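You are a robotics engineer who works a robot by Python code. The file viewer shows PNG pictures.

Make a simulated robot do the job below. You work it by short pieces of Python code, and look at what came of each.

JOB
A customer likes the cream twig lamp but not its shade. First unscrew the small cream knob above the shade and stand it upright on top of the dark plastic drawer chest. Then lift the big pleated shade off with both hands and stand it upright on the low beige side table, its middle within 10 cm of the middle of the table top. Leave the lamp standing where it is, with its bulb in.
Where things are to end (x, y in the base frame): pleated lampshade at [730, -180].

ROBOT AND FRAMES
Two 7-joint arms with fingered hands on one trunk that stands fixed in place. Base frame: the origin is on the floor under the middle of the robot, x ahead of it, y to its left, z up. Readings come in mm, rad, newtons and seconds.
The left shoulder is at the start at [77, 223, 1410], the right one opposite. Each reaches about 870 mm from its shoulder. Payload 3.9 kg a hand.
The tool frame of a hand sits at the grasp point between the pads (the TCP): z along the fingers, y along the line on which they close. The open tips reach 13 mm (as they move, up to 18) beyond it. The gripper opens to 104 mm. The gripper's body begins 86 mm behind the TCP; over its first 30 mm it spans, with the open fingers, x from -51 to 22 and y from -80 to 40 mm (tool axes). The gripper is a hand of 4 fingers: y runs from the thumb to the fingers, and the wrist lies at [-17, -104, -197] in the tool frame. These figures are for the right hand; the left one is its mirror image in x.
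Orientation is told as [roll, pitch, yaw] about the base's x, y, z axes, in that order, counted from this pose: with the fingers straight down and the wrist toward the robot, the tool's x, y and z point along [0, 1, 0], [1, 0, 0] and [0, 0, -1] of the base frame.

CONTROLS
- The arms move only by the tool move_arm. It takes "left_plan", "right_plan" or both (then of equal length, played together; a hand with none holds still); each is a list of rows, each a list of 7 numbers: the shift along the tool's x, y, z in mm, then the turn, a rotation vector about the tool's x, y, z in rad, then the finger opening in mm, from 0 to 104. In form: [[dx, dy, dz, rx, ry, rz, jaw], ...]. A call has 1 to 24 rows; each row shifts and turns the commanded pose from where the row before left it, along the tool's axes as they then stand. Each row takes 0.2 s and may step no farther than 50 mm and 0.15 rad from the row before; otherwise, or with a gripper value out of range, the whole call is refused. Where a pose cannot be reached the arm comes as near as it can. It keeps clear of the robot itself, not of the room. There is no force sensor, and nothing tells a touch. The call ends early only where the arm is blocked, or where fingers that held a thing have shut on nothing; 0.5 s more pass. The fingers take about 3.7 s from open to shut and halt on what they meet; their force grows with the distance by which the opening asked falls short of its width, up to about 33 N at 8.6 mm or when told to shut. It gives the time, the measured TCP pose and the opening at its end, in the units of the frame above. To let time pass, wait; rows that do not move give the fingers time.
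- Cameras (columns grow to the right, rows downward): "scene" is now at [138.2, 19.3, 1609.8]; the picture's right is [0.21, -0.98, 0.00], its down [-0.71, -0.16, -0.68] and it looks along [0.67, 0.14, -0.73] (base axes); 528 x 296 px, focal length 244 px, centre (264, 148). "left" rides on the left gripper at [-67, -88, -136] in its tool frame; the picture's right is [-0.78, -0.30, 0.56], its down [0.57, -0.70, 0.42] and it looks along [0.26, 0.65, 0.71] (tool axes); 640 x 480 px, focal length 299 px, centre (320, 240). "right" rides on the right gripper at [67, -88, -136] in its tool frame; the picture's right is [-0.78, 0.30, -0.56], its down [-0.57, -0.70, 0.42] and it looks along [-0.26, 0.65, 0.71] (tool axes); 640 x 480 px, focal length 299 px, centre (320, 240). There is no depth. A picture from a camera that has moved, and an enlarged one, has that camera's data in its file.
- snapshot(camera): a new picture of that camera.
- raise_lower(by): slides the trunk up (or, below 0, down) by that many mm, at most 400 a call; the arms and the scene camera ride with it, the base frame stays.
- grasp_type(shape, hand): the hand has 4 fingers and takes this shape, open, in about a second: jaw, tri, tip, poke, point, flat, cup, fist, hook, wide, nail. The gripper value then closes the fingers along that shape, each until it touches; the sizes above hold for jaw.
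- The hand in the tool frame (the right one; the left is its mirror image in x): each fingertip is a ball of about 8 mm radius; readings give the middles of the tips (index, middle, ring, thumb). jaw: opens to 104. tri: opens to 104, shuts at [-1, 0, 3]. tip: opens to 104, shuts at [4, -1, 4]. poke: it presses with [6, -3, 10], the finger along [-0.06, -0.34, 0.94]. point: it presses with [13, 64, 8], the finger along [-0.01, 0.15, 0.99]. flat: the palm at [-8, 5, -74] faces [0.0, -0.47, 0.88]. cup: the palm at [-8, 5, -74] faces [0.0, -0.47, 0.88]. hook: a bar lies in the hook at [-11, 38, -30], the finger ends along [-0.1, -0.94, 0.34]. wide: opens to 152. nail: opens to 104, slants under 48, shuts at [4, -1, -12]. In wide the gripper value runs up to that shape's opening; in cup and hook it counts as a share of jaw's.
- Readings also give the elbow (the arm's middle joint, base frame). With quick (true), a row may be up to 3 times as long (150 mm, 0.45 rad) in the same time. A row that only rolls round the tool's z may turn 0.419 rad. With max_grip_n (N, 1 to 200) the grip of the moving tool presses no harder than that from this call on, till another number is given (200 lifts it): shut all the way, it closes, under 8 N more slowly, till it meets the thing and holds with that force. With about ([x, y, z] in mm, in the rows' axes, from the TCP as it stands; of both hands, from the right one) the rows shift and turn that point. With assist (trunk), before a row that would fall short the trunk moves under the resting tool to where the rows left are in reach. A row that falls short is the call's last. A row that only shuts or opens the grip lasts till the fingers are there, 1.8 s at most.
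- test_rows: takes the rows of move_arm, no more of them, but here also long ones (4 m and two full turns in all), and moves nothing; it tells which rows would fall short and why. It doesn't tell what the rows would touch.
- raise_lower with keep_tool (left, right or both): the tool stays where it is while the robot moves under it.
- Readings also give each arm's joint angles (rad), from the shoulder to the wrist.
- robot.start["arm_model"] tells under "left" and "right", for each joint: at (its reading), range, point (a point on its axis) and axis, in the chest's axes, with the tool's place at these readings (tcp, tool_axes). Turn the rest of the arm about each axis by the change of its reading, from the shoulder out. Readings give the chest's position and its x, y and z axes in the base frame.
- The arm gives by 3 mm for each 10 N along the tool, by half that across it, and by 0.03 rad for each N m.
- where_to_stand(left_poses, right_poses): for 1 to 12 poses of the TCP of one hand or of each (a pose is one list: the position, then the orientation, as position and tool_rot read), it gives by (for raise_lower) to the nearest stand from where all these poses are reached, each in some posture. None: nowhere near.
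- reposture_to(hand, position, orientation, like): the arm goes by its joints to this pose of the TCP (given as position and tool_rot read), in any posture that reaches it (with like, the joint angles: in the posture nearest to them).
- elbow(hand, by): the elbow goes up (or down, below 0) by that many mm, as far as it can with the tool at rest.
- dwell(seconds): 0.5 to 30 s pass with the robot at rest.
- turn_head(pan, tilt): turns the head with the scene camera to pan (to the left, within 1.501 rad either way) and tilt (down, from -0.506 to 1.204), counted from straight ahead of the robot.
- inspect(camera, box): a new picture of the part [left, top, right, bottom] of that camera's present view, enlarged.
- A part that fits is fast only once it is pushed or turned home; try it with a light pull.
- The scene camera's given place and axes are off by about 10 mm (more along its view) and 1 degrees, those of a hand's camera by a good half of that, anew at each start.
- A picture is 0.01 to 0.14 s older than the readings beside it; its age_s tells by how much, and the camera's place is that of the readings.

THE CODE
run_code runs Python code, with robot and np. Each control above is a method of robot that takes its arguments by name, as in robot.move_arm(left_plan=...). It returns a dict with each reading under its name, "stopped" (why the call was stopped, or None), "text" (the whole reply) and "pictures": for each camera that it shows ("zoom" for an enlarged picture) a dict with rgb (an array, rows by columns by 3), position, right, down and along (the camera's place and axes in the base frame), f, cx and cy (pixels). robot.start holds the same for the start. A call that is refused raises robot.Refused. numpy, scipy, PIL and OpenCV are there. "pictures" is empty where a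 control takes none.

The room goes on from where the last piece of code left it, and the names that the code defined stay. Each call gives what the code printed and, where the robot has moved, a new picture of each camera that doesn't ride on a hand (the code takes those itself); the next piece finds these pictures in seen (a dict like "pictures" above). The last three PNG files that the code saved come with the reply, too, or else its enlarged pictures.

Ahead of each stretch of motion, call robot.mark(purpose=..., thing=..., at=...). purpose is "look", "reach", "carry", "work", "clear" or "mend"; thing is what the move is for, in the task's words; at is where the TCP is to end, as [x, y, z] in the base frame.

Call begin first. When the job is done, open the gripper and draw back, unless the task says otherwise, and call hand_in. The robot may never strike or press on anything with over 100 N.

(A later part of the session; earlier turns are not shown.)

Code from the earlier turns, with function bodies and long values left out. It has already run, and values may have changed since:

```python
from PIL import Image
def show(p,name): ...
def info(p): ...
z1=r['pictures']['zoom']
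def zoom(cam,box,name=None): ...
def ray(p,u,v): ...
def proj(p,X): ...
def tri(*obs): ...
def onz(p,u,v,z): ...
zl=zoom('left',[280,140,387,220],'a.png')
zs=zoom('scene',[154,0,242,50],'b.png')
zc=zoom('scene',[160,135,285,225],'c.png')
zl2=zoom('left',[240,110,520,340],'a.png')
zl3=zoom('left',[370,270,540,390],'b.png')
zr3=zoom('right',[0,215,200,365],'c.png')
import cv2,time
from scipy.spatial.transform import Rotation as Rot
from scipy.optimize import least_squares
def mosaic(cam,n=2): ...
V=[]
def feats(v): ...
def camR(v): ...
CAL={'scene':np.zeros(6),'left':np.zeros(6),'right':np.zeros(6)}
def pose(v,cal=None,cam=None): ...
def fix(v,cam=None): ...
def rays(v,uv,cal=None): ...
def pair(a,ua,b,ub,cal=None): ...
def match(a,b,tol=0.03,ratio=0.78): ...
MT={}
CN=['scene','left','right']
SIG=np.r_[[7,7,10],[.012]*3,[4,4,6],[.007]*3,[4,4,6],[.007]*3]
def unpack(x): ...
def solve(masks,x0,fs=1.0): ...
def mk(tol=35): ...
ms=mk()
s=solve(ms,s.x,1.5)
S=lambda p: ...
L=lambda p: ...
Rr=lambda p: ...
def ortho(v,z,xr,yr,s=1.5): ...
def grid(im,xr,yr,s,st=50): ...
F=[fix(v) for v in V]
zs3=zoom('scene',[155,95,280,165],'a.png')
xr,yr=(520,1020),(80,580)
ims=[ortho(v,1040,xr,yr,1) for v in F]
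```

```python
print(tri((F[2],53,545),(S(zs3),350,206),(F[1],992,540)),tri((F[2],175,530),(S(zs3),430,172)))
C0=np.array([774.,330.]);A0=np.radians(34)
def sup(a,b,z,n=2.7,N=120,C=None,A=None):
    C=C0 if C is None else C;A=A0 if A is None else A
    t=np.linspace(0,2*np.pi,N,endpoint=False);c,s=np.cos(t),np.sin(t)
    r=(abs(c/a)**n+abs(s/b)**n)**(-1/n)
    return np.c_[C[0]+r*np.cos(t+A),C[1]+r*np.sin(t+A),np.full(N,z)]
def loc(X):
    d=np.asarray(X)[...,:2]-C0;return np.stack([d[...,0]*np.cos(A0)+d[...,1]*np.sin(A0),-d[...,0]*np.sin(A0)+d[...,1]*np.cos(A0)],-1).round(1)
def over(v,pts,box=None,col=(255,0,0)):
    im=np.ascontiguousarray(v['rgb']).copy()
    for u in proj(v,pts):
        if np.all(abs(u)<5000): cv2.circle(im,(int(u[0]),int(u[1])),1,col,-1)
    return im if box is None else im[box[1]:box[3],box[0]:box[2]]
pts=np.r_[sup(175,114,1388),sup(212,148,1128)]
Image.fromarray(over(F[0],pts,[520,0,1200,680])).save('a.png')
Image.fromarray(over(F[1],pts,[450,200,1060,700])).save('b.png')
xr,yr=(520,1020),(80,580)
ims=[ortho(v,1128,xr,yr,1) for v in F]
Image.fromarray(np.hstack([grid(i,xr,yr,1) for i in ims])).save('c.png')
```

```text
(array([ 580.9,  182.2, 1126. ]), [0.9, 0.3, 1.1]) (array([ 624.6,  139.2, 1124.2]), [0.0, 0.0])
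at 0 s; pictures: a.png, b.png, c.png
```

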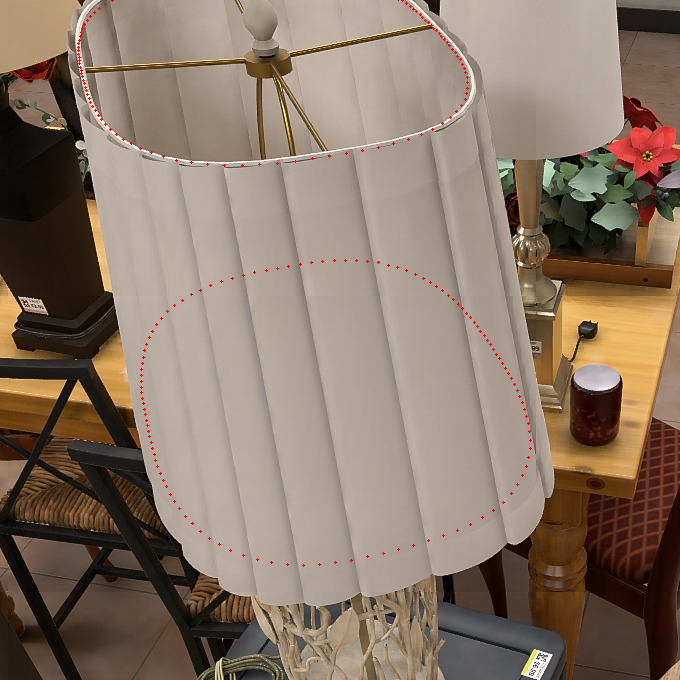

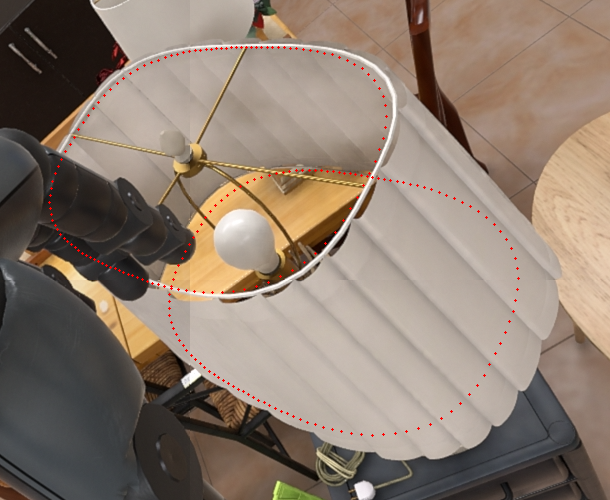

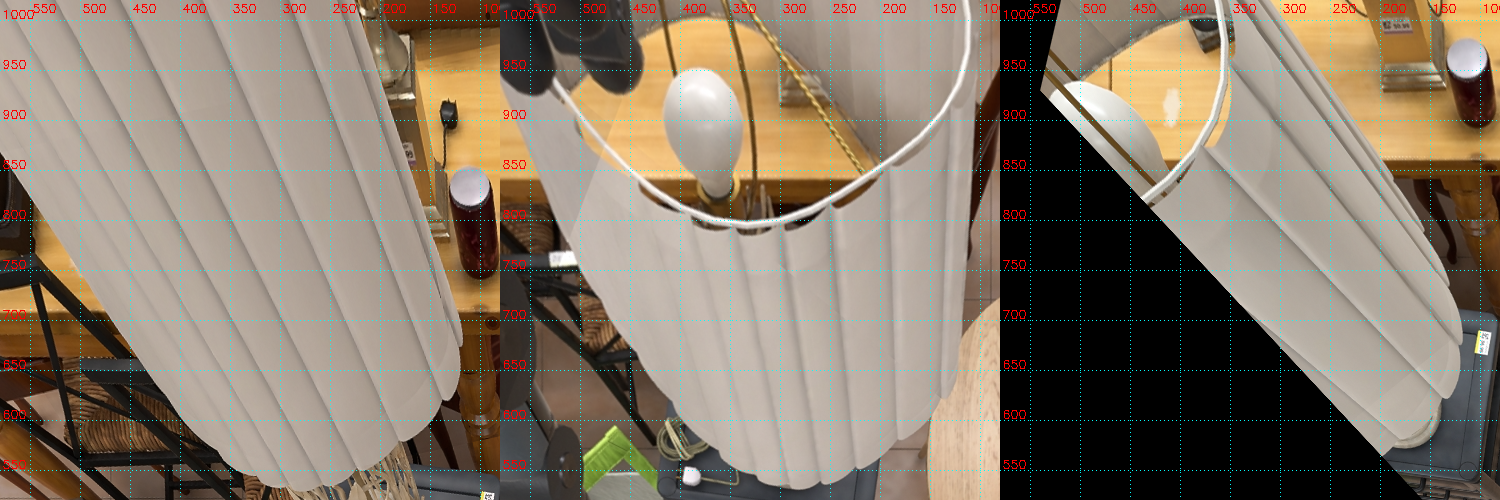

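```python
AM=robot.start['arm_model']
R0=np.array([[0,1,0],[1,0,0],[0,0,-1.]]).T
def rpy2R(r): return Rot.from_euler('xyz',r).as_matrix()@R0
def R2rpy(R): return Rot.from_matrix(R@R0.T).as_euler('xyz')
def rv(a,t):
    a=np.asarray(a,float);a=a/np.linalg.norm(a);K=np.array([[0,-a[2],a[1]],[a[2],0,-a[0]],[-a[1],a[0],0]])
    return np.eye(3)+np.sin(t)*K+(1-np.cos(t))*K@K
Rz=lambda d:rv([0,0,1],np.radians(d));Ry=lambda d:rv([0,1,0],np.radians(d));Rx=lambda d:rv([1,0,0],np.radians(d))
def fk(h,q,cz=1408.5,full=False):
    m=AM[h];R=np.eye(3);t=np.array([0.5,0.5,cz]);P=[];A=[]
    for i in range(7):
        p=np.array(m['point'][i]);P.append(R@p+t);A.append(R@np.array(m['axis'][i]))
        Q=rv(m['axis'][i],q[i]-m['at'][i]);t=t+R@(p-Q@p);R=R@Q
    X=R@np.array(m['tcp'])+t;RT=R@np.array(m['tool_axes']).T
    return (X,RT,np.array(P),np.array(A)) if full else (X,RT)
def ik(h,X,R,q0,cz=1408.5,it=80,mar=0.04):
    rg=np.array(AM[h]['range']);lo,hi=rg[:,0]+mar,rg[:,1]-mar;q=np.clip(np.array(q0,float),lo,hi)
    for k in range(it):
        x,r,P,A=fk(h,q,cz,True)
        e=np.r_[(X-x)/300,Rot.from_matrix(R@r.T).as_rotvec()]
        if np.linalg.norm(e)<5e-4:break
        J=np.r_[np.cross(A,x-P).T/300,A.T];fr=np.ones(7)
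        for _ in range(3):
            Jf=J*fr;dq=Jf.T@np.linalg.solve(Jf@Jf.T+(1e-3+.05*e@e)*np.eye(6),e)
            bad=((q<=lo+1e-9)&(dq<0))|((q>=hi-1e-9)&(dq>0))
            if not bad.any():break
            fr[bad]=0
        q=np.clip(q+dq*min(1,.3/(abs(dq).max()+1e-9)),lo,hi)
    return q,np.linalg.norm(e)*300
qL=robot.start['left_joint angles'];qR=robot.start['right_joint angles']
K=np.array([774,330,1409.])
for cz in (1408.5,1480):
  for pit,rol in [(0,0),(-15,0),(-25,0),(0,25),(0,-25),(-15,20)]:
    out=[]
    q00,_=ik('left',K,Ry(pit)@Rx(rol)@R0,qL,cz)
    for sg in (-1,1):
        q=q00;last=None
        for y in range(0,150,5):
            q,e=ik('left',K,Rz(sg*y)@Ry(pit)@Rx(rol)@R0,q,cz)
            if e>1:break
            last=(sg*y,q.round(2))
        out.append(last)
    print(cz,pit,rol,out)
pts=np.r_[sup(186,123,1388),sup(246,163,1125)]
Image.fromarray(over(F[0],pts,[520,0,1200,680])).save('a.png')
Image.fromarray(over(F[1],pts,[450,200,1060,700])).save('b.png')
Image.fromarray(over(F[2],pts,[0,0,500,600])).save('c.png')
```

```text
1408.5 0 0 [None, None]
1408.5 -15 0 [None, None]
1408.5 -25 0 [None, None]
1408.5 0 25 [None, None]
1408.5 0 -25 [None, None]
1408.5 -15 20 [None, None]
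1480 0 0 [None, None]
1480 -15 0 [None, None]
1480 -25 0 [None, None]
1480 0 25 [None, None]
1480 0 -25 [None, None]
1480 -15 20 [None, None]
at 0 s; pictures: a.png, b.png, c.png
```

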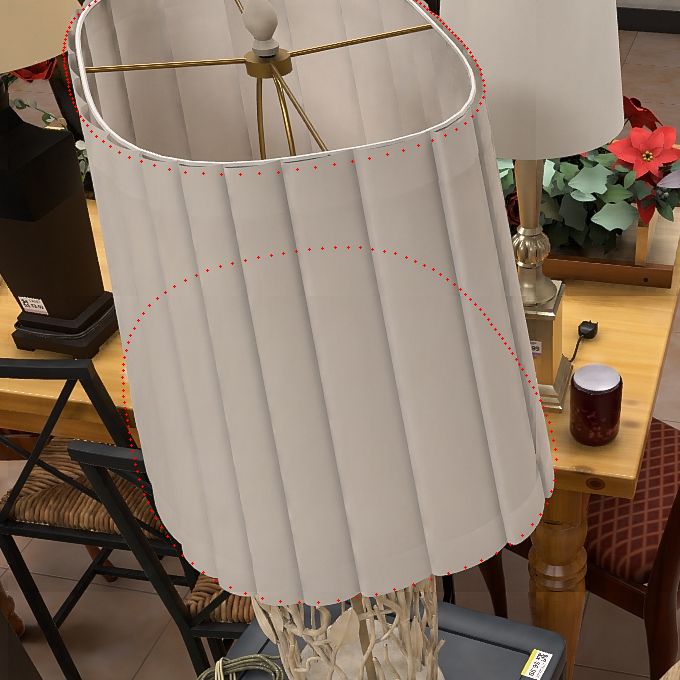

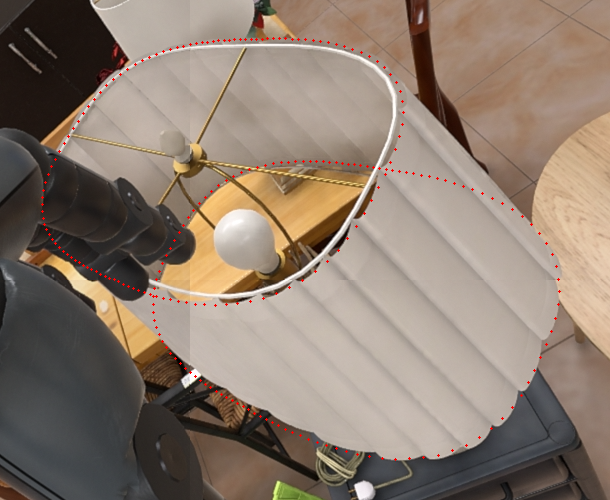

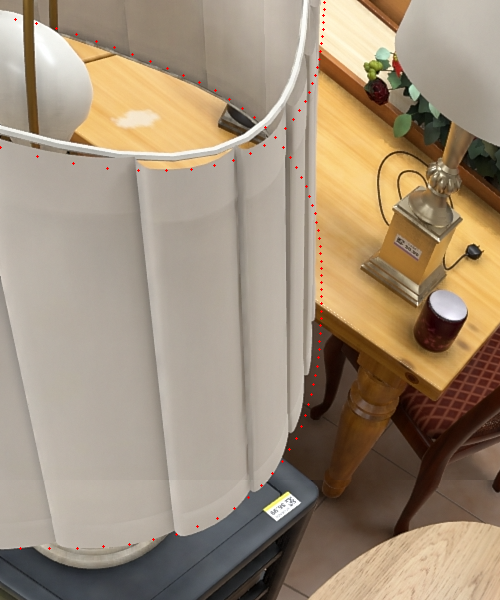

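```python
print(fk('left',qL));
q,e=ik('left',K,R0,qL);print(q,e,fk('left',q))
def isect(m,idx):
    A=np.zeros((3,3));b=np.zeros(3)
    for i in idx:
        d=np.array(m['axis'][i]);M=np.eye(3)-np.outer(d,d);A+=M;b+=M@np.array(m['point'][i])
    X=np.linalg.solve(A,b)
    return X.round(1),[np.linalg.norm(np.cross(m['axis'][i],X-m['point'][i])).round(1) for i in idx]
for h in AM: print(isect(AM[h],[0,1,2]),isect(AM[h],[2,3,4]),isect(AM[h],[4,5,6]))
for pit in (0,-15,-30):
  for y in (-60,-40,-20,0,20,40,60,80):
    r=robot.where_to_stand(left_poses=[list(K)+list(R2rpy(Rz(y)@Ry(pit)@R0))]);print(pit,y,r['text'][:200].replace('\n',' | '))
```

```text
(array([ 450.59147244,  319.07170053, 1566.78239541]), array([[-1.34923110e-03,  9.99998727e-01, -9.08594731e-04],
       [ 9.99999068e-01,  1.34877062e-03, -4.74258529e-04],
       [-4.73002407e-04, -9.09143672e-04, -9.99999525e-01]]))
[-1.11192     2.52563     1.21133453  1.30946421  1.78126387 -0.82958759
  0.50448759] 73.74663749698291 (array([ 712.50115242,  337.44468313, 1403.95540647]), array([[-0.00225394,  0.99137673,  0.13102359],
       [ 0.99987757,  0.00426377, -0.01506115],
       [-0.01548991,  0.13097368, -0.99126489]]))
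(array([ 74.4, 222.2,   8.2]), [np.float64(13.4), np.float64(7.4), np.float64(6.4)]) (array([ 61.5, 476.4, 172.5]), [np.float64(17.9), np.float64(20.7), np.float64(17.8)]) (array([331.4, 310.2, 344.6]), [np.float64(30.8), np.float64(0.0), np.float64(30.8)])
(array([  80.9, -213.5,   21.7]), [np.float64(11.5), np.float64(9.5), np.float64(3.7)]) (array([ 317.7, -375.8,  145.8]), [np.float64(14.4), np.float64(21.1), np.float64(14.4)]) (array([476.4, -90.7, 287.3]), [np.float64(30.8), np.float64(0.1), np.float64(30.8)])
0 -60 by: None
0 -40 by: None
0 -20 by: None
0 0 by: None
0 20 by: None
0 40 by: None
0 60 by: None
0 80 by: None
-15 -60 by: None
-15 -40 by: None
-15 -20 by: 0.0
-15 0 by: 0.0
-15 20 by: 0.0
-15 40 by: 0.0
-15 60 by: None
-15 80 by: None
-30 -60 by: None
-30 -40 by: None
-30 -20 by: 0.0
-30 0 by: 0.0
-30 20 by: 0.0
-30 40 by: 0.0
-30 60 by: 0.0
-30 80 by: None
at 0 s; pictures: scene
```

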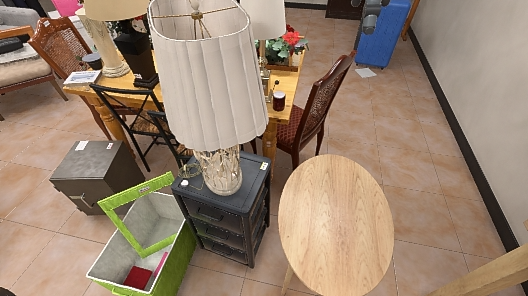

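```python
rng=np.random.default_rng(0)
def ikm(h,X,R,cz,n=12,good=True):
    rg=np.array(AM[h]['range']);out=[]
    for i in range(n):
        q0=rng.uniform(rg[:,0],rg[:,1]);q0[0]=rng.uniform(.8,2.2);q0[1]=rng.uniform(0,1);q0[3]=rng.uniform(.4,1.5)
        q,e=ik(h,X,R,q0,cz)
        out.append((round(e,1),q.round(2)))
    out.sort(key=lambda a:a[0]);return [o for o in out if o[0]<1] if good else out
for o in ikm('left',K,Rz(10)@Ry(-25)@R0,1480,20): print(o,fk('left',o[1],1480,True)[2][3].round())
def yrange(Rt,cz,q00,y0=10):
    out=[]
    for sg in (-1,1):
        q=q00;last=None
        for y in range(0,150,5):
            q,e=ik('left',K,Rz(y0+sg*y)@Rt@R0,q,cz)
            if e>1:break
            last=(y0+sg*y,q.round(2))
        out.append(last)
    return out
t=time.time()
for cz in (1408.5,1480):
  for pit,rol,y0 in [(-15,0,10),(-25,0,10),(-35,0,10),(0,30,-30),(0,-30,50),(-15,25,-15),(-15,-25,40),(0,50,-40)]:
    s=ikm('left',K,Rz(y0)@Ry(pit)@Rx(rol)@R0,cz,8)
    s=[o for o in s if o[1][4]>0] or s
    print(cz,pit,rol,yrange(Ry(pit)@Rx(rol),cz,s[0][1],y0) if s else None)
print(time.time()-t)
```

```text
(np.float64(0.0), array([ 2.12, -0.09,  2.48,  1.57,  2.42,  0.63,  1.62])) [ 334.   89. 1600.]
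(np.float64(0.0), array([ 2.13, -0.08,  2.49,  1.57,  2.42,  0.62,  1.6 ])) [ 334.   91. 1604.]
(np.float64(0.0), array([ 1.84, -0.23,  1.83,  1.28, -0.94, -0.82, -0.75])) [ 347.   81. 1529.]
(np.float64(0.0), array([ 2.14,  1.11, -2.43,  1.23, -1.61,  0.34, -2.18])) [ 280.  373. 1660.]
(np.float64(0.0), array([ 0.87,  0.9 , -0.49,  1.51,  0.47, -1.08,  0.76])) [ 291.  407. 1399.]
(np.float64(0.0), array([ 1.94, -0.19,  1.99,  1.27, -1.02, -0.75, -0.81])) [ 344.   83. 1555.]
(np.float64(0.0), array([ 2.12, -0.09,  2.48,  1.57,  2.42,  0.63,  1.62])) [ 334.   89. 1600.]
(np.float64(0.0), array([ 1.44, -0.26,  1.21,  1.32, -0.66, -1.03, -0.49])) [ 350.  101. 1436.]
(np.float64(0.0), array([ 0.86,  0.88, -0.47,  1.51,  0.46, -1.09,  0.74])) [ 292.  404. 1394.]
(np.float64(0.0), array([ 2.05,  1.22, -2.36,  1.57,  0.7 , -0.46,  1.73])) [ 269.  402. 1640.]
(np.float64(0.0), array([ 1.55,  1.32, -1.64,  1.58,  0.73, -0.7 ,  1.35])) [ 267.  440. 1562.]
(np.float64(0.1), array([ 1.28,  1.27, -1.25,  1.57,  0.7 , -0.81,  1.19])) [ 272.  445. 1517.]
(np.float64(0.1), array([ 0.91,  0.94, -0.28,  1.3 , -2.49,  1.04, -2.73])) [ 291.  416. 1420.]
1408.5 -15 0 [(-40, array([1.84, 0.49, 2.26, 0.65, 1.94, 1.43, 1.68])), (35, array([ 2.03, -0.15,  1.98,  1.34,  1.52,  0.8 ,  2.91]))]
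1408.5 -25 0 [(-45, array([ 1.36,  0.61,  0.33,  0.66,  0.95, -1.51, -0.87])), (75, array([ 1.63,  0.21, -0.15,  0.13, -0.61, -1.55,  1.39]))]
1408.5 -35 0 [(-50, array([1.74, 0.6 , 2.53, 0.59, 2.1 , 1.51, 1.43])), (40, array([ 2.27, -0.2 ,  2.44,  1.58,  1.47,  0.11,  2.81]))]
1408.5 0 30 [(-80, array([1.95, 0.54, 2.53, 0.65, 1.55, 1.43, 0.88])), (20, array([1.94, 0.12, 1.9 , 0.67, 1.01, 1.13, 2.95]))]
1408.5 0 -30 [(0, array([ 1.76,  0.93, -1.59,  0.53,  2.37, -1.13,  0.06])), (115, array([ 1.94,  0.41, -2.43,  0.49,  1.93, -1.57,  2.41]))]
1408.5 -15 25 [(-75, array([ 1.67,  0.9 , -1.18,  0.41,  2.33, -1.32, -1.52])), (45, array([ 1.83,  0.5 , -1.97,  0.54,  1.29, -1.49,  1.06]))]
1408.5 -15 -25 [(-15, array([ 1.33,  0.89, -0.4 ,  0.76,  1.55, -1.26, -0.16])), (105, array([ 1.65,  0.33, -1.16,  0.26,  0.48, -1.72,  2.04]))]
1408.5 0 50 [(-105, array([ 1.41,  0.84, -0.32,  0.6 ,  1.69, -1.53, -2.08])), (15, array([ 1.55,  0.42, -0.91,  0.49,  0.25, -1.53,  0.23]))]
1480 -15 0 [(-45, array([ 1.3 ,  0.68, -0.04,  0.63,  1.18, -1.43, -0.84])), (75, array([ 1.48,  0.29, -0.45,  0.34, -0.15, -1.63,  1.42]))]
1480 -25 0 [(-50, array([ 1.62,  0.89, -2.51,  0.45,  0.72,  1.2 ,  1.53])), (80, array([ 1.79,  0.4 , -2.28,  0.58,  1.49, -1.54,  1.83]))]
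1480 -35 0 [(-50, array([ 1.49,  1.01, -2.04,  0.57,  0.49,  1.1 ,  1.44])), (80, array([ 1.56,  0.4 , -1.65,  0.5 ,  0.69, -1.71,  1.78]))]
1480 0 30 [(-90, array([ 1.5 ,  0.7 , -0.39,  0.36,  1.46, -1.51, -1.81])), (30, array([ 1.61,  0.39, -1.21,  0.3 ,  0.74, -1.46,  0.59]))]
1480 0 -30 [(40, array([ 1.15,  0.09,  0.94,  1.29,  2.82,  1.45, -2.9 ])), (120, array([ 1.56,  0.2 ,  0.72,  0.44,  1.88,  1.71, -1.18]))]
1480 -15 25 [(-80, array([ 1.44,  0.78, -0.48,  0.4 ,  1.75, -1.43, -1.61])), (50, array([ 1.72,  0.35, -2.13,  0.36,  1.43, -1.46,  1.13]))]
1480 -15 -25 [(-20, array([ 1.26,  0.83, -0.36,  0.67,  1.59, -1.26, -0.35])), (110, array([ 1.72,  0.32, -2.21,  0.36,  1.53, -1.63,  2.29]))]
1480 0 50 [(-110, array([1.59, 0.63, 2.53, 0.35, 1.91, 1.64, 0.3 ])), (20, array([ 1.58, -0.  ,  1.15,  0.65,  1.41,  1.25,  2.96]))]
1.8079710006713867
at 0 s; pictures: none, as the robot has not moved
```

```python
fT=np.array([0,.882,.47]);fT/=np.linalg.norm(fT);nT=np.array([0,-fT[2],fT[1]])
HT=np.stack([[1,0,0],fT,nT],1)
def ab(z): s=(1388-z)/263;return 185+61*s,120+33*s
def wall(u,z): a,b=ab(z);return b*(1-abs(u/a)**2.7)**(1/2.7)
def sidepose(h,u,z,toe=8,up=0,off=0,C=None,A=None,dz=0,tip=None,lean=7):
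    C=C0 if C is None else C;A=np.degrees(A0) if A is None else A
    s=1 if h=='left' else -1
    tip=np.array([11*s,105,-19.]) if tip is None else np.array(tip)
    f=np.array([1.,0,0]);n=np.array([0,-s,0.])
    W=np.stack([np.cross(f,n),f,n],1)
    R=Rz(A)@Rx(s*lean)@Ry(-up)@Rz(-s*toe)@W@HT.T
    P=np.r_[C,0]+Rz(A)@np.array([u,s*(wall(u,z)+8+off),z+dz])
    return P-R@tip,R
for z in (1250,1300,1340):
 for toe in (0,8,15):
  for up,cz,dz in ((0,z-20,0),(0,1485,290),(10,1485,290)):
    best=None
    for u in range(30,-100,-5):
        s=ikm('right',*sidepose('right',u,z,toe,up,dz=dz),cz,4)
        if s: best=(u,s[0][1]);break
    print(z,toe,up,cz,dz,best)
for cz in (800,900,1000,1100):
  for y in (-40,-20,0,20,40):
    s=ikm('left',np.array([648,236,722.]),Rz(y)@Ry(-22)@R0,cz,10)
    print(cz,y,len(s),[ (o[1],fk('left',o[1],cz,True)[2][3].round()) for o in s if o[1][5]<0 and o[1][2]<0][:1])
```

```text
1250 0 0 1230 0 (25, array([ 1.63, -0.15,  0.46,  0.32,  1.02, -0.69,  0.33]))
1250 0 0 1485 290 (25, array([ 1.61,  0.01, -0.37,  0.43,  1.68, -0.57,  0.55]))
1250 0 10 1485 290 (20, array([ 1.56, -0.05,  0.01,  0.36,  1.7 , -0.62,  0.08]))
1250 8 0 1230 0 (5, array([ 1.55,  0.1 , -0.49,  0.45,  1.99, -0.72,  0.36]))
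1250 8 0 1485 290 (5, array([ 1.65, -0.06,  0.32,  0.34,  1.2 , -0.88,  0.36]))
1250 8 10 1485 290 (0, array([ 1.7 ,  0.09, -2.21,  0.36,  1.29,  0.8 ,  2.53]))
1250 15 0 1230 0 (-15, array([ 1.57,  0.02,  0.12,  0.36,  1.47, -1.01,  0.28]))
1250 15 0 1485 290 (-25, array([ 1.82, -0.03,  1.67,  0.2 ,  0.06, -1.11,  0.15]))
1250 15 10 1485 290 (-25, array([ 1.65,  0.03,  0.39,  0.18,  1.45, -1.04, -0.03]))
1300 0 0 1280 0 (25, array([ 1.5 , -0.01, -0.36,  0.53,  1.6 , -0.54,  0.56]))
1300 0 0 1485 290 (20, array([ 1.82,  0.09, -2.06,  0.33,  0.89,  0.53,  2.96]))
1300 0 10 1485 290 (20, array([ 1.65, -0.01, -0.2 ,  0.36,  1.83, -0.58,  0.2 ]))
1300 8 0 1280 0 (5, array([ 1.64,  0.1 , -1.88,  0.3 ,  0.69,  0.71,  2.86]))
1300 8 0 1485 290 (0, array([ 1.77, -0.08,  0.66,  0.31,  0.86, -0.93,  0.41]))
1300 8 10 1485 290 (0, array([ 1.84,  0.11, -2.39,  0.44,  1.5 ,  0.8 ,  2.57]))
1300 15 0 1280 0 (-15, array([ 1.7 ,  0.14, -2.28,  0.35,  1.08,  0.91,  2.83]))
1300 15 0 1485 290 (-20, array([ 1.7 ,  0.09, -0.09,  0.36,  1.64, -0.99,  0.43]))
1300 15 10 1485 290 (-25, array([ 1.68,  0.17, -0.57,  0.31,  2.36, -0.91,  0.08]))
1340 0 0 1320 0 (25, array([ 1.64,  0.03, -1.75,  0.3 ,  0.65,  0.49,  2.79]))
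1340 0 0 1485 290 (15, array([ 1.81, -0.1 ,  0.35,  0.32,  0.97, -0.72,  0.62]))
1340 0 10 1485 290 (15, array([ 1.76,  0.08, -1.73,  0.32,  0.8 ,  0.52,  2.68]))
1340 8 0 1320 0 (10, array([ 1.58, -0.  , -0.17,  0.36,  1.68, -0.77,  0.33]))
1340 8 0 1485 290 (-5, array([ 1.96,  0.18, -2.4 ,  0.47,  1.23,  0.75,  2.96]))
1340 8 10 1485 290 (-5, array([ 1.64,  0.12, -0.36,  0.5 ,  1.94, -0.72,  0.33]))
1340 15 0 1320 0 (-15, array([ 1.66,  0.14, -2.03,  0.32,  0.81,  0.88,  2.87]))
1340 15 0 1485 290 (-30, array([ 1.74,  0.25, -0.65,  0.48,  2.17, -0.88,  0.52]))
1340 15 10 1485 290 (-25, array([ 1.69,  0.08,  0.01,  0.36,  1.7 , -0.98,  0.23]))
800 -40 8 []
800 -20 7 [(array([ 1.87,  1.62, -1.97,  2.07,  0.92, -0.37,  1.03]), array([187., 471., 924.]))]
800 0 5 [(array([ 0.62,  1.  , -0.39,  2.08,  0.53, -1.29,  0.85]), array([237., 442., 694.]))]
800 20 5 [(array([ 0.66,  0.04, -0.05,  1.89, -0.39, -1.6 ,  0.39]), array([278., 210., 589.]))]
800 40 9 [(array([ 0.81,  0.57, -0.51,  1.83, -0.09, -1.91,  1.14]), array([308., 334., 657.]))]
900 -40 9 []
900 -20 10 [(array([ 1.43,  1.55, -1.78,  1.98,  0.3 , -0.28,  1.49]), array([207., 478., 974.]))]
900 0 7 [(array([ 0.75,  1.33, -0.94,  2.08,  0.37, -0.92,  1.32]), array([213., 480., 868.]))]
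900 20 4 [(array([ 2.09,  1.17, -2.47,  2.08,  0.48, -0.97,  2.25]), array([ 274.,  391., 1067.]))]
900 40 8 [(array([ 1.  ,  1.01, -1.12,  1.93,  0.32, -1.72,  1.75]), array([294., 416., 847.]))]
1000 -40 10 []
1000 -20 7 [(array([ 1.05,  1.4 , -1.58,  1.78, -0.23, -0.23,  1.87]), array([ 225.,  477., 1007.]))]
1000 0 6 [(array([ 0.58,  1.17, -0.97,  1.92,  0.09, -0.82,  1.4 ]), array([208., 467., 909.]))]
1000 20 5 [(array([ 0.41,  0.74, -0.67,  1.85, -0.13, -1.26,  1.27]), array([207., 395., 806.]))]
1000 40 8 [(array([ 1.89,  0.82, -2.43,  1.89,  0.74, -1.22,  2.55]), array([ 344.,  319., 1121.]))]
1100 -40 9 [(array([ 1.01,  1.2 , -1.42,  1.52,  2.61, -0.15, -1.18]), array([ 262.,  450., 1071.]))]
1100 -20 8 [(array([ 0.54,  1.11, -1.1 ,  1.58, -0.18, -0.22,  1.47]), array([205., 459., 987.]))]
1100 0 6 [(array([ 0.4 ,  0.94, -0.91,  1.67, -0.17, -0.68,  1.41]), array([191., 435., 938.]))]
1100 20 5 [(array([ 1.65,  0.81, -2.52,  1.73,  0.2 , -0.99,  2.69]), array([ 353.,  338., 1155.]))]
1100 40 7 [(array([ 0.31,  0.23, -0.48,  1.42, -0.65, -1.27,  1.37]), array([189., 269., 837.]))]
at 0 s; pictures: none, as the robot has not moved
```

```python
ST=dict(robot.start)
def upd(r):
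    for k,v in r.items():
        if k!='pictures':ST[k]=v
    return r
def cur(h): return np.array(ST[h+'_position'],float),rpy2R(ST[h+'_tool_rot'])
CMD={h:cur(h) for h in('left','right')}
def rows_from(p0,poses,jaws):
    X,R=p0;out=[]
    if np.isscalar(jaws):jaws=[jaws]*len(poses)
    for (X1,R1),j in zip(poses,jaws):
        out.append([float(a) for a in np.r_[R.T@(X1-X),Rot.from_matrix(R.T@R1).as_rotvec(),j]]);X,R=X1,R1
    return out
def line(p0,p1,n=None,step=40,ang=.12,ease=False):
    w=Rot.from_matrix(p1[1]@p0[1].T).as_rotvec()
    if n is None:n=max(1,int(np.ceil(max(np.linalg.norm(p1[0]-p0[0])/step,np.linalg.norm(w)/ang)*(1.3 if ease else 1))))
    ss=np.arange(1,n+1)/n
    if ease: ss=.5*ss+.5*(.5-.5*np.cos(np.pi*ss))
    return [(p0[0]+(p1[0]-p0[0])*s,Rot.from_rotvec(w*s).as_matrix()@p0[1]) for s in ss]
def rep(hs=('left',)):
    print('t',ST['t'],'stopped',ST['stopped'],'chest',ST['chest position'])
    for h in hs:
        X,R=cur(h);print(h,X,'err',(X-CMD[h][0]).round(1),Rot.from_matrix(R@CMD[h][1].T).as_rotvec().round(3),'w',ST[h+'_grip_width'],'q',ST[h+'_joint angles'],'elb',ST[h+'_elbow'],'\n  tips',ST[h+'_fingertips'])
def go(left=None,right=None,jl=None,jr=None,**kw):
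    a={}
    if left:a['left_plan']=rows_from(CMD['left'],left,jl)
    if right:a['right_plan']=rows_from(CMD['right'],right,jr)
    r=upd(robot.move_arm(**a,**kw))
    for h,p in(('left',left),('right',right)):
        if p:CMD[h]=p[-1] if not r['stopped'] else cur(h)
    if r['stopped']:print(r['text'])
    return r
PIT=-22
KR=lambda y:Rz(y)@Ry(PIT)@R0
pre=(K+[0,0,55]-30*KR(-38)[:,2],KR(-38))
ps=[pre,(K,KR(-38)),(K,KR(0)),(K,KR(35)),(K,KR(68))]
print(robot.test_rows(left_plan=rows_from(CMD['left'],ps,60))['text'])
for o in ikm('left',*pre,1408.5,20):print(o,fk('left',o[1],1408.5,True)[2][3].round())
q=np.array([1.3,.8,-.4,.7,1.4,-1.3,-.7])
for y in range(-42,80,8):
    q,e=ik('left',K,KR(y),q);print(y,q.round(2),round(e,1),fk('left',q,1408.5,True)[2][3].round())
```

```text
left hand would fall short: row 1, 2, 3, 4, 5 (row 1: joint 1, 2 at its end (1 is at the shoulder); short by 64.0 mm and 0.14 rad; another posture of the arm reaches the last pose; with assist the robot looks for a place from which the rows are in reach)
left fingertips at the last pose, as now bent (base frame): [[806.0, 377.0, 1429.0], [786.0, 387.0, 1428.0], [763.0, 394.0, 1432.0], [754.0, 278.0, 1386.0]]
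(np.float64(0.0), array([ 1.5 ,  0.72,  0.08,  0.65,  1.04, -1.49, -0.66])) [ 355.  329. 1473.]
(np.float64(0.0), array([ 1.49,  0.74,  0.01,  0.66,  1.11, -1.47, -0.64])) [ 354.  333. 1471.]
(np.float64(0.0), array([1.88, 0.5 , 2.06, 0.65, 2.18, 1.51, 1.77])) [ 359.  274. 1527.]
(np.float64(0.0), array([2.04, 0.61, 2.53, 0.7 , 1.68, 1.36, 1.69])) [ 341.  285. 1564.]
(np.float64(0.1), array([1.69, 0.54, 1.57, 0.51, 2.72, 1.55, 1.92])) [ 363.  300. 1491.]
(np.float64(0.1), array([ 1.69,  0.87, -1.46,  0.09, -0.56,  1.31,  2.04])) [ 348.  332. 1502.]
(np.float64(0.1), array([ 1.69,  0.89, -1.51,  0.14, -0.5 ,  1.29,  2.05])) [ 345.  337. 1502.]
(np.float64(0.1), array([ 1.88,  0.67,  1.58,  0.09, -0.58, -1.38, -0.95])) [ 336.  319. 1548.]
(np.float64(0.1), array([ 1.97,  0.79, -2.49,  0.21, -2.82, -1.25, -0.96])) [ 341.  306. 1548.]
(np.float64(0.1), array([ 1.88,  1.02, -1.59,  0.56,  2.54, -1.12, -0.78])) [ 316.  355. 1552.]
(np.float64(0.1), array([ 1.88,  0.67,  1.58,  0.09, -0.58, -1.38, -0.95])) [ 336.  319. 1548.]
(np.float64(0.1), array([ 1.51,  0.93, -0.48,  0.7 ,  1.59, -1.32, -0.59])) [ 334.  366. 1485.]
(np.float64(0.1), array([ 1.69,  0.88, -1.47,  0.11, -0.54,  1.3 ,  2.05])) [ 347.  334. 1502.]
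(np.float64(0.1), array([ 1.61,  0.73,  0.84,  0.21, -2.82,  1.44,  2.05])) [ 343.  343. 1499.]
(np.float64(0.7), array([ 1.67,  0.85, -1.01,  0.07, -0.99,  1.33,  2.05])) [ 348.  328. 1508.]
-42 [ 1.31  0.85 -0.29  0.78  1.5  -1.31 -0.69] 0.0 [ 340.  368. 1430.]
-34 [ 1.19  0.9  -0.3   1.02  1.42 -1.21 -0.45] 0.0 [ 326.  388. 1405.]
-26 [ 1.11  0.94 -0.33  1.18  1.3  -1.13 -0.22] 0.1 [ 315.  401. 1392.]
-18 [ 1.07  0.96 -0.37  1.29  1.16 -1.09  0.01] 0.1 [ 307.  409. 1385.]
-10 [ 1.05  0.98 -0.42  1.37  1.   -1.08  0.23] 0.1 [ 304.  412. 1381.]
-2 [ 1.04  0.97 -0.46  1.41  0.85 -1.11  0.43] 0.1 [ 304.  411. 1378.]
6 [ 1.06  0.95 -0.5   1.43  0.7  -1.17  0.61] 0.1 [ 308.  406. 1377.]
14 [ 1.08  0.93 -0.54  1.43  0.58 -1.25  0.76] 0.0 [ 315.  398. 1378.]
22 [ 1.12  0.89 -0.59  1.4   0.47 -1.34  0.89] 0.0 [ 324.  387. 1380.]
30 [ 1.16  0.85 -0.64  1.35  0.38 -1.43  1.  ] 0.0 [ 334.  373. 1383.]
38 [ 1.21  0.8  -0.68  1.28  0.31 -1.52  1.09] 0.0 [ 344.  356. 1389.]
46 [ 1.27  0.74 -0.73  1.18  0.26 -1.6   1.18] 0.0 [ 354.  337. 1396.]
54 [ 1.33  0.67 -0.77  1.05  0.22 -1.67  1.26] 0.0 [ 364.  314. 1405.]
62 [ 1.4   0.59 -0.82  0.89  0.19 -1.72  1.34] 0.1 [ 373.  286. 1417.]
70 [ 1.5   0.49 -0.87  0.64  0.19 -1.73  1.41] 0.0 [ 380.  248. 1435.]
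78 [ 1.83  0.36 -2.25  0.36  1.54 -1.56  1.61] 1.1 [ 375.  194. 1486.]
at 0 s; pictures: scene
```

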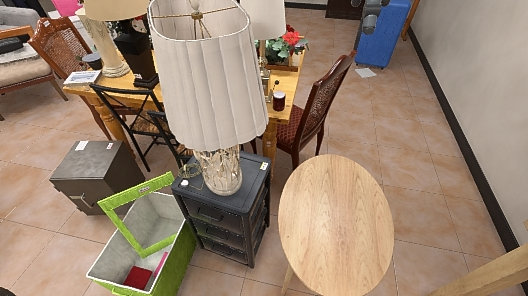

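```python
for cz in (1408.5,1483):
  for pit,rol in [(-8,15),(-10,10),(-12,0),(-12,12),(-15,0),(-15,10),(-5,22),(-10,20)]:
    out=[]
    for sg in(-1,1):
        q=np.array([1.06,.95,-.5,1.43,.7,-1.17,.61]);last=None
        for y in range(0,100,2):
            q,e=ik('left',K,Rz(sg*y)@Ry(pit)@Rx(rol)@R0,q,cz)
            if e>1 or q[3]<.62:break
            last=sg*y
        out.append(last)
    print(cz,pit,rol,out)
KR=lambda y:Rz(y)@Ry(-12)@Rx(12)@R0
mid=(np.array([715,340,1495.]),KR(-35))
qm,e=ik('left',*mid,[1.1,1.,-.5,1.2,1.4,-1.15,-.2],1408.5);print(qm,e)
for s in np.linspace(0,1,11):print(fk('left',np.array(qL)*(1-s)+qm*s)[0].round())
```

```text
1408.5 -8 15 [-56, 42]
1408.5 -10 10 [-50, 50]
1408.5 -12 0 [-38, 64]
1408.5 -12 12 [-54, 50]
1408.5 -15 0 [-40, 66]
1408.5 -15 10 [-52, 54]
1408.5 -5 22 [-66, 30]
1408.5 -10 20 [-66, 38]
1483 -8 15 [-62, 48]
1483 -10 10 [-56, 56]
1483 -12 0 [-44, 70]
1483 -12 12 [-60, 54]
1483 -15 0 [-44, 72]
1483 -15 10 [-58, 58]
1483 -5 22 [-74, 36]
1483 -10 20 [-70, 44]
[ 1.31832959  1.11053405 -0.49049578  1.2664062   1.39589858 -1.36736368
 -0.27804477] 0.017958779714689246
[ 451.  319. 1567.]
[ 466.  356. 1578.]
[ 483.  389. 1580.]
[ 504.  415. 1575.]
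[ 530.  433. 1564.]
[ 558.  441. 1550.]
[ 590.  439. 1535.]
[ 623.  427. 1520.]
[ 656.  406. 1508.]
[ 687.  376. 1499.]
[ 715.  340. 1495.]
at 0 s; pictures: none, as the robot has not moved
```

```python
KR=lambda y:Rz(y)@Ry(-10)@Rx(15)@R0
mid=(np.array([752,335,1485.]),KR(-55))
qm,e=ik('left',*mid,[1.2,1.0,-.5,.9,1.6,-1.25,-.8],1408.5);print(qm,e)
P_=np.array([fk('left',np.array(qL)*(1-s)+qm*s)[0] for s in np.linspace(0,1,11)]);print(P_.round())
assert e<1 and P_[:,2].min()>1465
robot.mark(purpose='reach',thing='small cream knob',at=[774,330,1409])
upd(robot.turn_head(pan=0.42,tilt=0.52))
upd(robot.grasp_type(shape='tri',hand='left'))
r=upd(robot.reposture_to(hand='left',position=[float(a) for a in mid[0]],orientation=[float(a) for a in R2rpy(mid[1])],like=[float(a) for a in qm]))
CMD['left']=mid;print(r['text']);rep()
V.append(mosaic('left',2));show(V[-1],'a.png')
```

```text
[ 1.59135687  0.89752989 -0.57440813  0.677724    1.54014957 -1.45246117
 -0.8856215 ] 0.038085420056788874
[[ 451.  319. 1567.]
 [ 466.  369. 1591.]
 [ 484.  416. 1599.]
 [ 509.  454. 1592.]
 [ 541.  478. 1575.]
 [ 578.  486. 1553.]
 [ 619.  478. 1529.]
 [ 660.  455. 1509.]
 [ 697.  420. 1493.]
 [ 728.  379. 1485.]
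 [ 752.  335. 1485.]]
t: 4.9
left_position: [753.5, 336.0, 1485.9]
left_tool_rot: [0.262, -0.175, -0.963]
left_grip_width: 103.5
left_shape: tri
left_fingertips: [[-12.4, 58.3, 3.4], [12.1, 60.0, 4.5], [29.7, -6.5, -53.4], [0.0, -60.0, 1.2]]
left_joint angles: [1.602, 0.901, -0.602, 0.667, 1.564, -1.445, -0.892]
left_elbow: [339.0, 348.6, 1501.7]
right_position: [562.8, -53.5, 1485.2]
right_tool_rot: [0.0, -0.001, 0.001]
right_grip_width: 103.7
right_shape: jaw
right_fingertips: [[11.3, 57.8, 2.8], [-10.4, 60.9, 3.8], [-35.1, 59.1, -0.2], [0.4, -60.4, 1.2]]
right_joint angles: [1.831, 1.012, -1.056, 1.503, -1.712, 1.625, -2.257]
right_elbow: [315.4, -356.8, 1558.3]
trunk travel left (down, up): [-861.0, 79.0]
chest position: [0.6, 0.8, 1408.6]
chest axes: [[1.0, 0.0001, -0.0002], [-0.0001, 1.0, 0.0], [0.0002, 0.0, 1.0]]
head pan, tilt: [0.419, 0.522]
t 4.9 stopped None chest [0.6, 0.8, 1408.6]
left [ 753.5  336.  1485.9] err [1.5 1.  0.9] [-0.    -0.    -0.003] w 103.5 q [1.602, 0.901, -0.602, 0.667, 1.564, -1.445, -0.892] elb [339.0, 348.6, 1501.7] 
  tips [[-12.4, 58.3, 3.4], [12.1, 60.0, 4.5], [29.7, -6.5, -53.4], [0.0, -60.0, 1.2]]
at 5 s; pictures: scene, a.png
```

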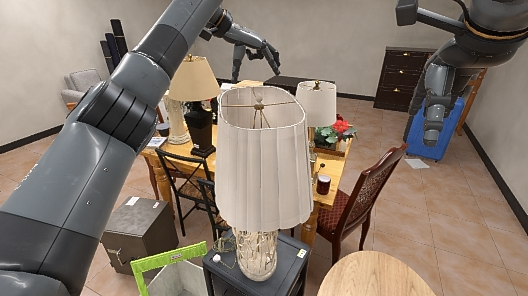

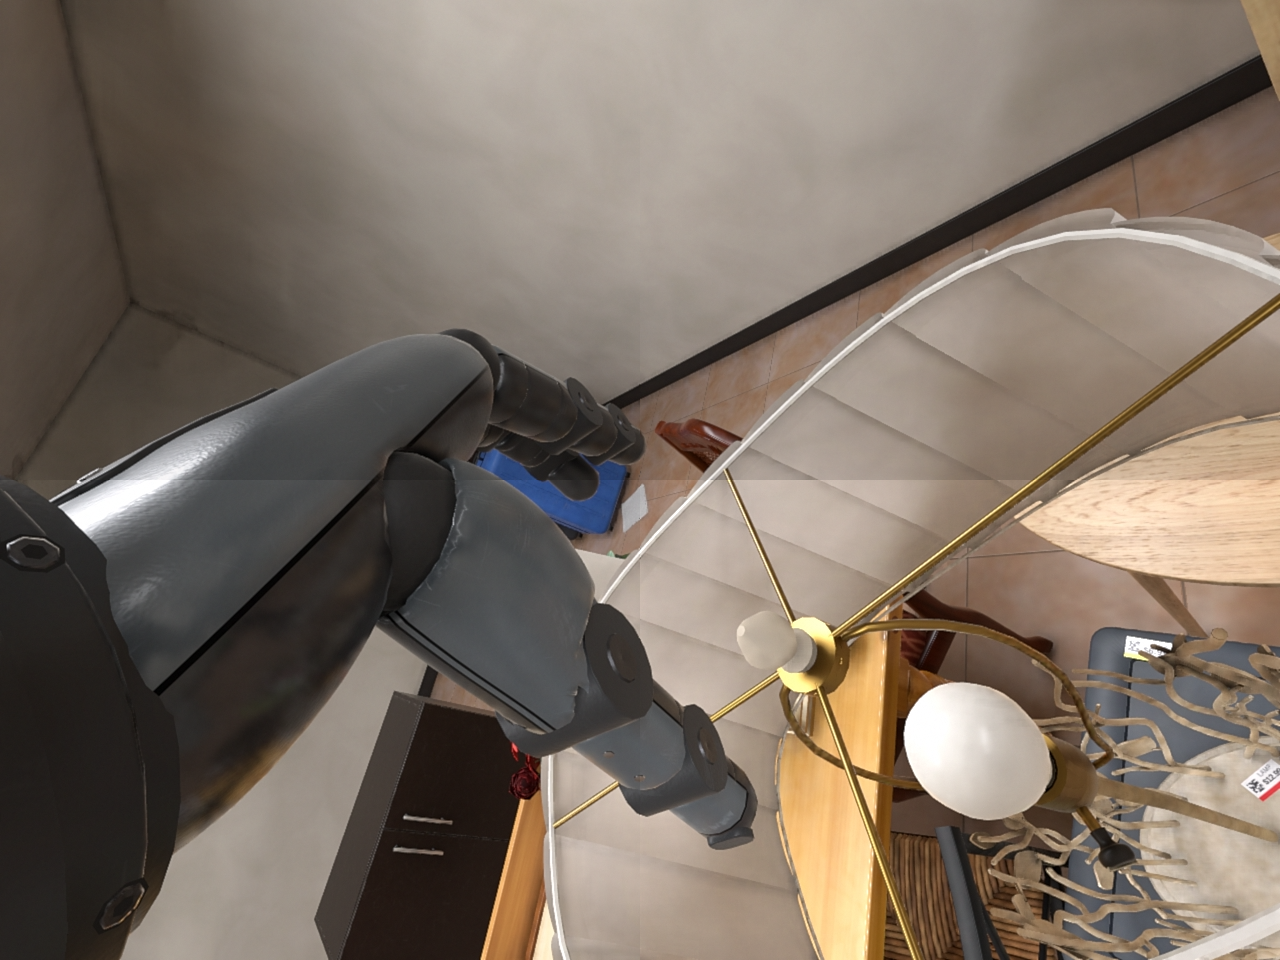

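```python
V.append(mosaic('scene',4))
zl5=zoom('left',[345,285,452,365]);zl5['cam']='left'
zs5=zoom('scene',[214,80,302,129]);zs5['cam']='scene'
zs6=zoom('scene',[212,42,300,91]);zs6['cam']='scene'
def tipsW(h):
    X,R=cur(h);return X+np.array(ST[h+'_fingertips'])@R.T
def circ(v,pts,rad,name=None,up=1):
    v=fix(v);im=cv2.resize(np.ascontiguousarray(v['rgb']),None,fx=up,fy=up,interpolation=cv2.INTER_CUBIC)
    for P,r_ in zip(pts,np.broadcast_to(rad,len(pts))):
        u=proj(v,P)*up;d=(np.array(P)-v['position'])@v['along']
        if d>0 and np.all(abs(u)<9000):
            cv2.circle(im,(int(u[0]),int(u[1])),int(round(r_*v['f']/d*up)),(255,0,0),1);cv2.circle(im,(int(u[0]),int(u[1])),1,(255,0,0),-1)
    if name:Image.fromarray(im).save(name)
    return im
kp=[[773.2,329.5,1384.5],[773.9,329.9,1406.3]]
circ(zl5,kp,[0,11],'a.png');circ(zs5,kp,[0,11],'b.png',2);circ(zs6,tipsW('left'),8,'c.png',2)
T6=tipsW('left')
for i in (3,4):
    for j in range(i):
        MT[(j,i)]=match(V[j],V[i],tol=.012);X,e,_,_=pair(V[j],MT[(j,i)][0],V[i],MT[(j,i)][1]);print(j,i,len(e),np.median(e),np.median(abs(e)))
```

```text
0 3 15 0.0008864746961190949 0.001171248129572628
1 3 24 0.0007173499672042599 0.0010538472149492725
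2 3 25 0.0013418150652875025 0.0013418150652875025
0 4 1273 -0.00011398676613615597 0.0002293859074992551
1 4 288 0.00014674030596645662 0.00034350882861776345
2 4 181 -0.00075166269261859 0.0008700179165997526
3 4 4 0.0017765706167273039 0.002791338592296552
at 5 s; pictures: a.png, b.png, c.png
```

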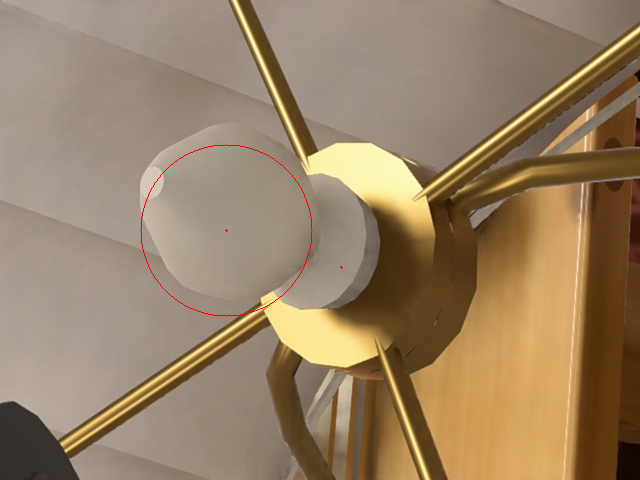

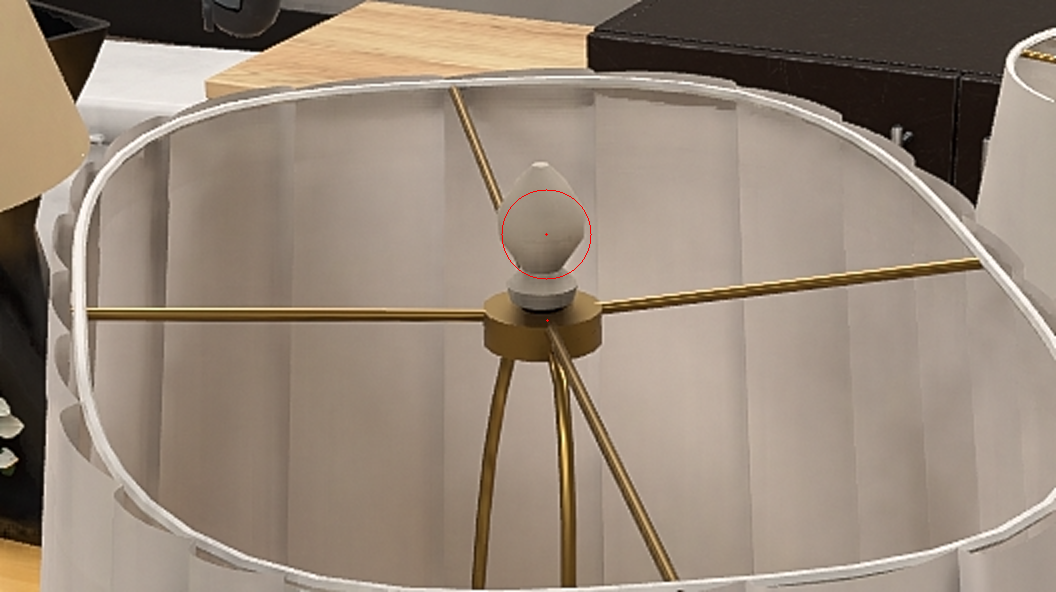

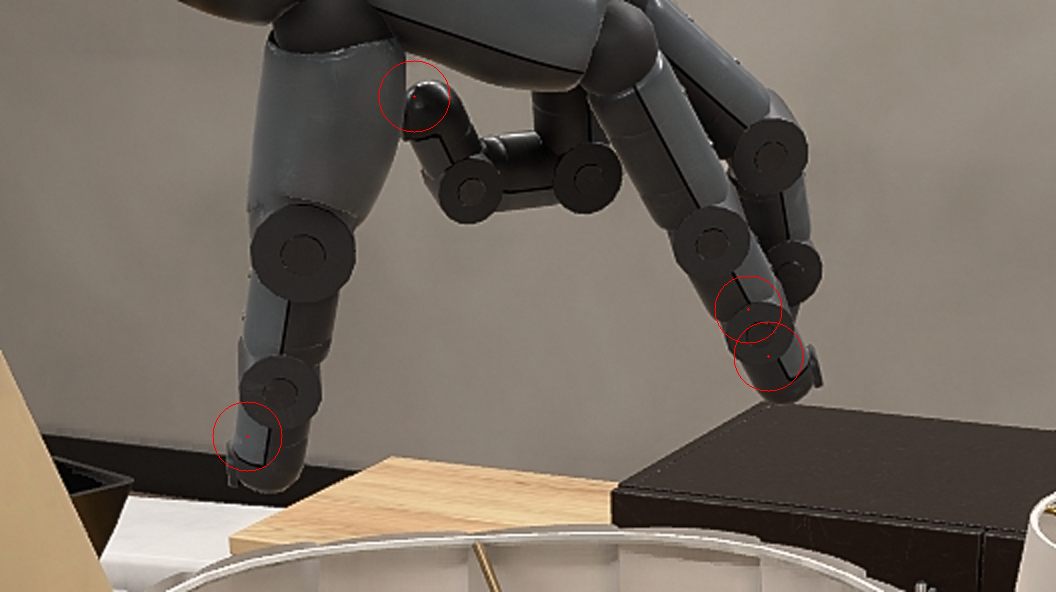

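```python
for p,c,i in[(zl,'left',1),(zl2,'left',1),(zl3,'left',1),(zs,'scene',0),(z1,'scene',0),(zc,'scene',0),(zr3,'right',2),(zl5,'left',3),(zs5,'scene',4),(zs6,'scene',4)]: p['cam']=c;p['vi']=i
for i,v in enumerate(V):v['vi']=i
def pose(v,cal=None,cam=None):
    cal=cal or CAL;c=cal[cam or v['cam']]+cal.get(v.get('vi',-1),0);R=camR(v)
    return np.array(v['position'])+R@c[:3],R@Rot.from_rotvec(c[3:]).as_matrix()
MAN=[[(zl,156,158),(zl5,151,183),(zs5,270,82.5)],[(zl,233,234),(zl5,349,254),(zs,257,83),(zs5,271.5,154)],
     [(zc,401,102),(zr3,451,121),(V[3],1148.5,649)]]
KNOWN=[]
def solve2(ms,fs=1.5):
    nv=len(V);sg=np.r_[SIG,50,np.tile([.4,.4,.4,.001,.001,.001],nv)]
    x0=np.r_[CAL['scene'],CAL['left'],CAL['right'],0,np.concatenate([CAL.get(i,np.zeros(6)) for i in range(nv)])]
    def un(x):
        c=unpack(x);c.update({i:x[19+6*i:25+6*i] for i in range(nv)});return c
    def res(x):
        cal=un(x);out=[x/sg]
        for k,(ua,ub) in MT.items():
            if len(ua)<3: continue
            a,b=V[k[0]],V[k[1]];X,e,t1,t2=pair(a,ua,b,ub,cal);rr=[e/0.0007]
            base=np.linalg.norm(np.array(a['position'])-b['position'])
            if k in ms and base>150:
                for m,z,dist in ((ms[k][0],0,1900),(ms[k][1],617+x[18],1200)): rr.append((X[m,2]-z)/(0.0015*dist**2/base))
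            rr=np.concatenate(rr);out.append(min(1,np.sqrt(120/len(rr)))*np.sign(rr)*fs*np.sqrt(np.log1p((rr/fs)**2)))
        for ob in MAN:
            A=np.zeros((3,3));b=np.zeros(3);RR=[]
            for p,u,v in ob:
                o,d=rays(p,np.array([[u,v]]),cal);M=np.eye(3)-np.outer(d[0],d[0]);A+=M;b+=M@o;RR.append((o,M,p))
            X=np.linalg.solve(A,b)
            for o,M,p in RR: out.append(M@(X-o)/(0.1+np.linalg.norm(X-o)*0.7/p['f']))
        for p,u,v,X,s_ in KNOWN:
            o,d=rays(p,np.array([[u,v]]),cal);out.append(np.cross(d[0],X-o)/s_)
        return np.concatenate(out)
    s=least_squares(res,x0,x_scale=sg,max_nfev=30);CAL.update(un(s.x))
    for n in CN:print(n,CAL[n].round(4))
    print('table',617+s.x[18],'sd',np.sqrt(np.diag(np.linalg.inv(s.jac.T@s.jac)))[:19].round(4))
    for ob in MAN:print(tri(*[(fix(p),u,v) for p,u,v in ob]))
np.set_printoptions(suppress=True,linewidth=160)
solve2(mk())
kp=[tri(*[(fix(p),u,v) for p,u,v in ob])[0] for ob in MAN[:2]]
print('widest',tri((fix(zl5),232,212),(fix(zs5),270.5,113)))
circ(zs6,T6,8,'c.png',2)
im=circ(V[3],T6,8);Image.fromarray(im[330:880,450:900]).save('a.png')
im=circ(V[4],tipsW('right'),8);Image.fromarray(im[250:650,1550:1900]).resize((700,800)).save('b.png')
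```

```text
scene [ 6.2582  4.4405 -6.9366  0.0053 -0.0036 -0.0013]
left [-0.2799  2.2979 -6.1337  0.0049 -0.0117  0.0038]
right [-2.2258 -1.1933 -7.2093  0.0034 -0.001  -0.0004]
table 618.0400762853825 sd [1.4978 1.4423 1.6929 0.0015 0.0023 0.0021 1.3831 0.9585 1.6964 0.0022 0.0014 0.0022 1.1719 1.1497 1.6602 0.0017 0.0019 0.0026 1.972 ]
(array([ 769.5,  332.7, 1424.8]), [0.1, 0.2, 0.2])
(array([ 769.1,  332.4, 1388.2]), [0.1, 0.4, 0.2, 0.2])
(array([850.1, 171. , 706.5]), [0.5, 0.7, 0.4])
widest (array([ 769.8,  332.6, 1409.5]), [0.4, 0.4])
at 5 s; pictures: c.png, a.png, b.png
```

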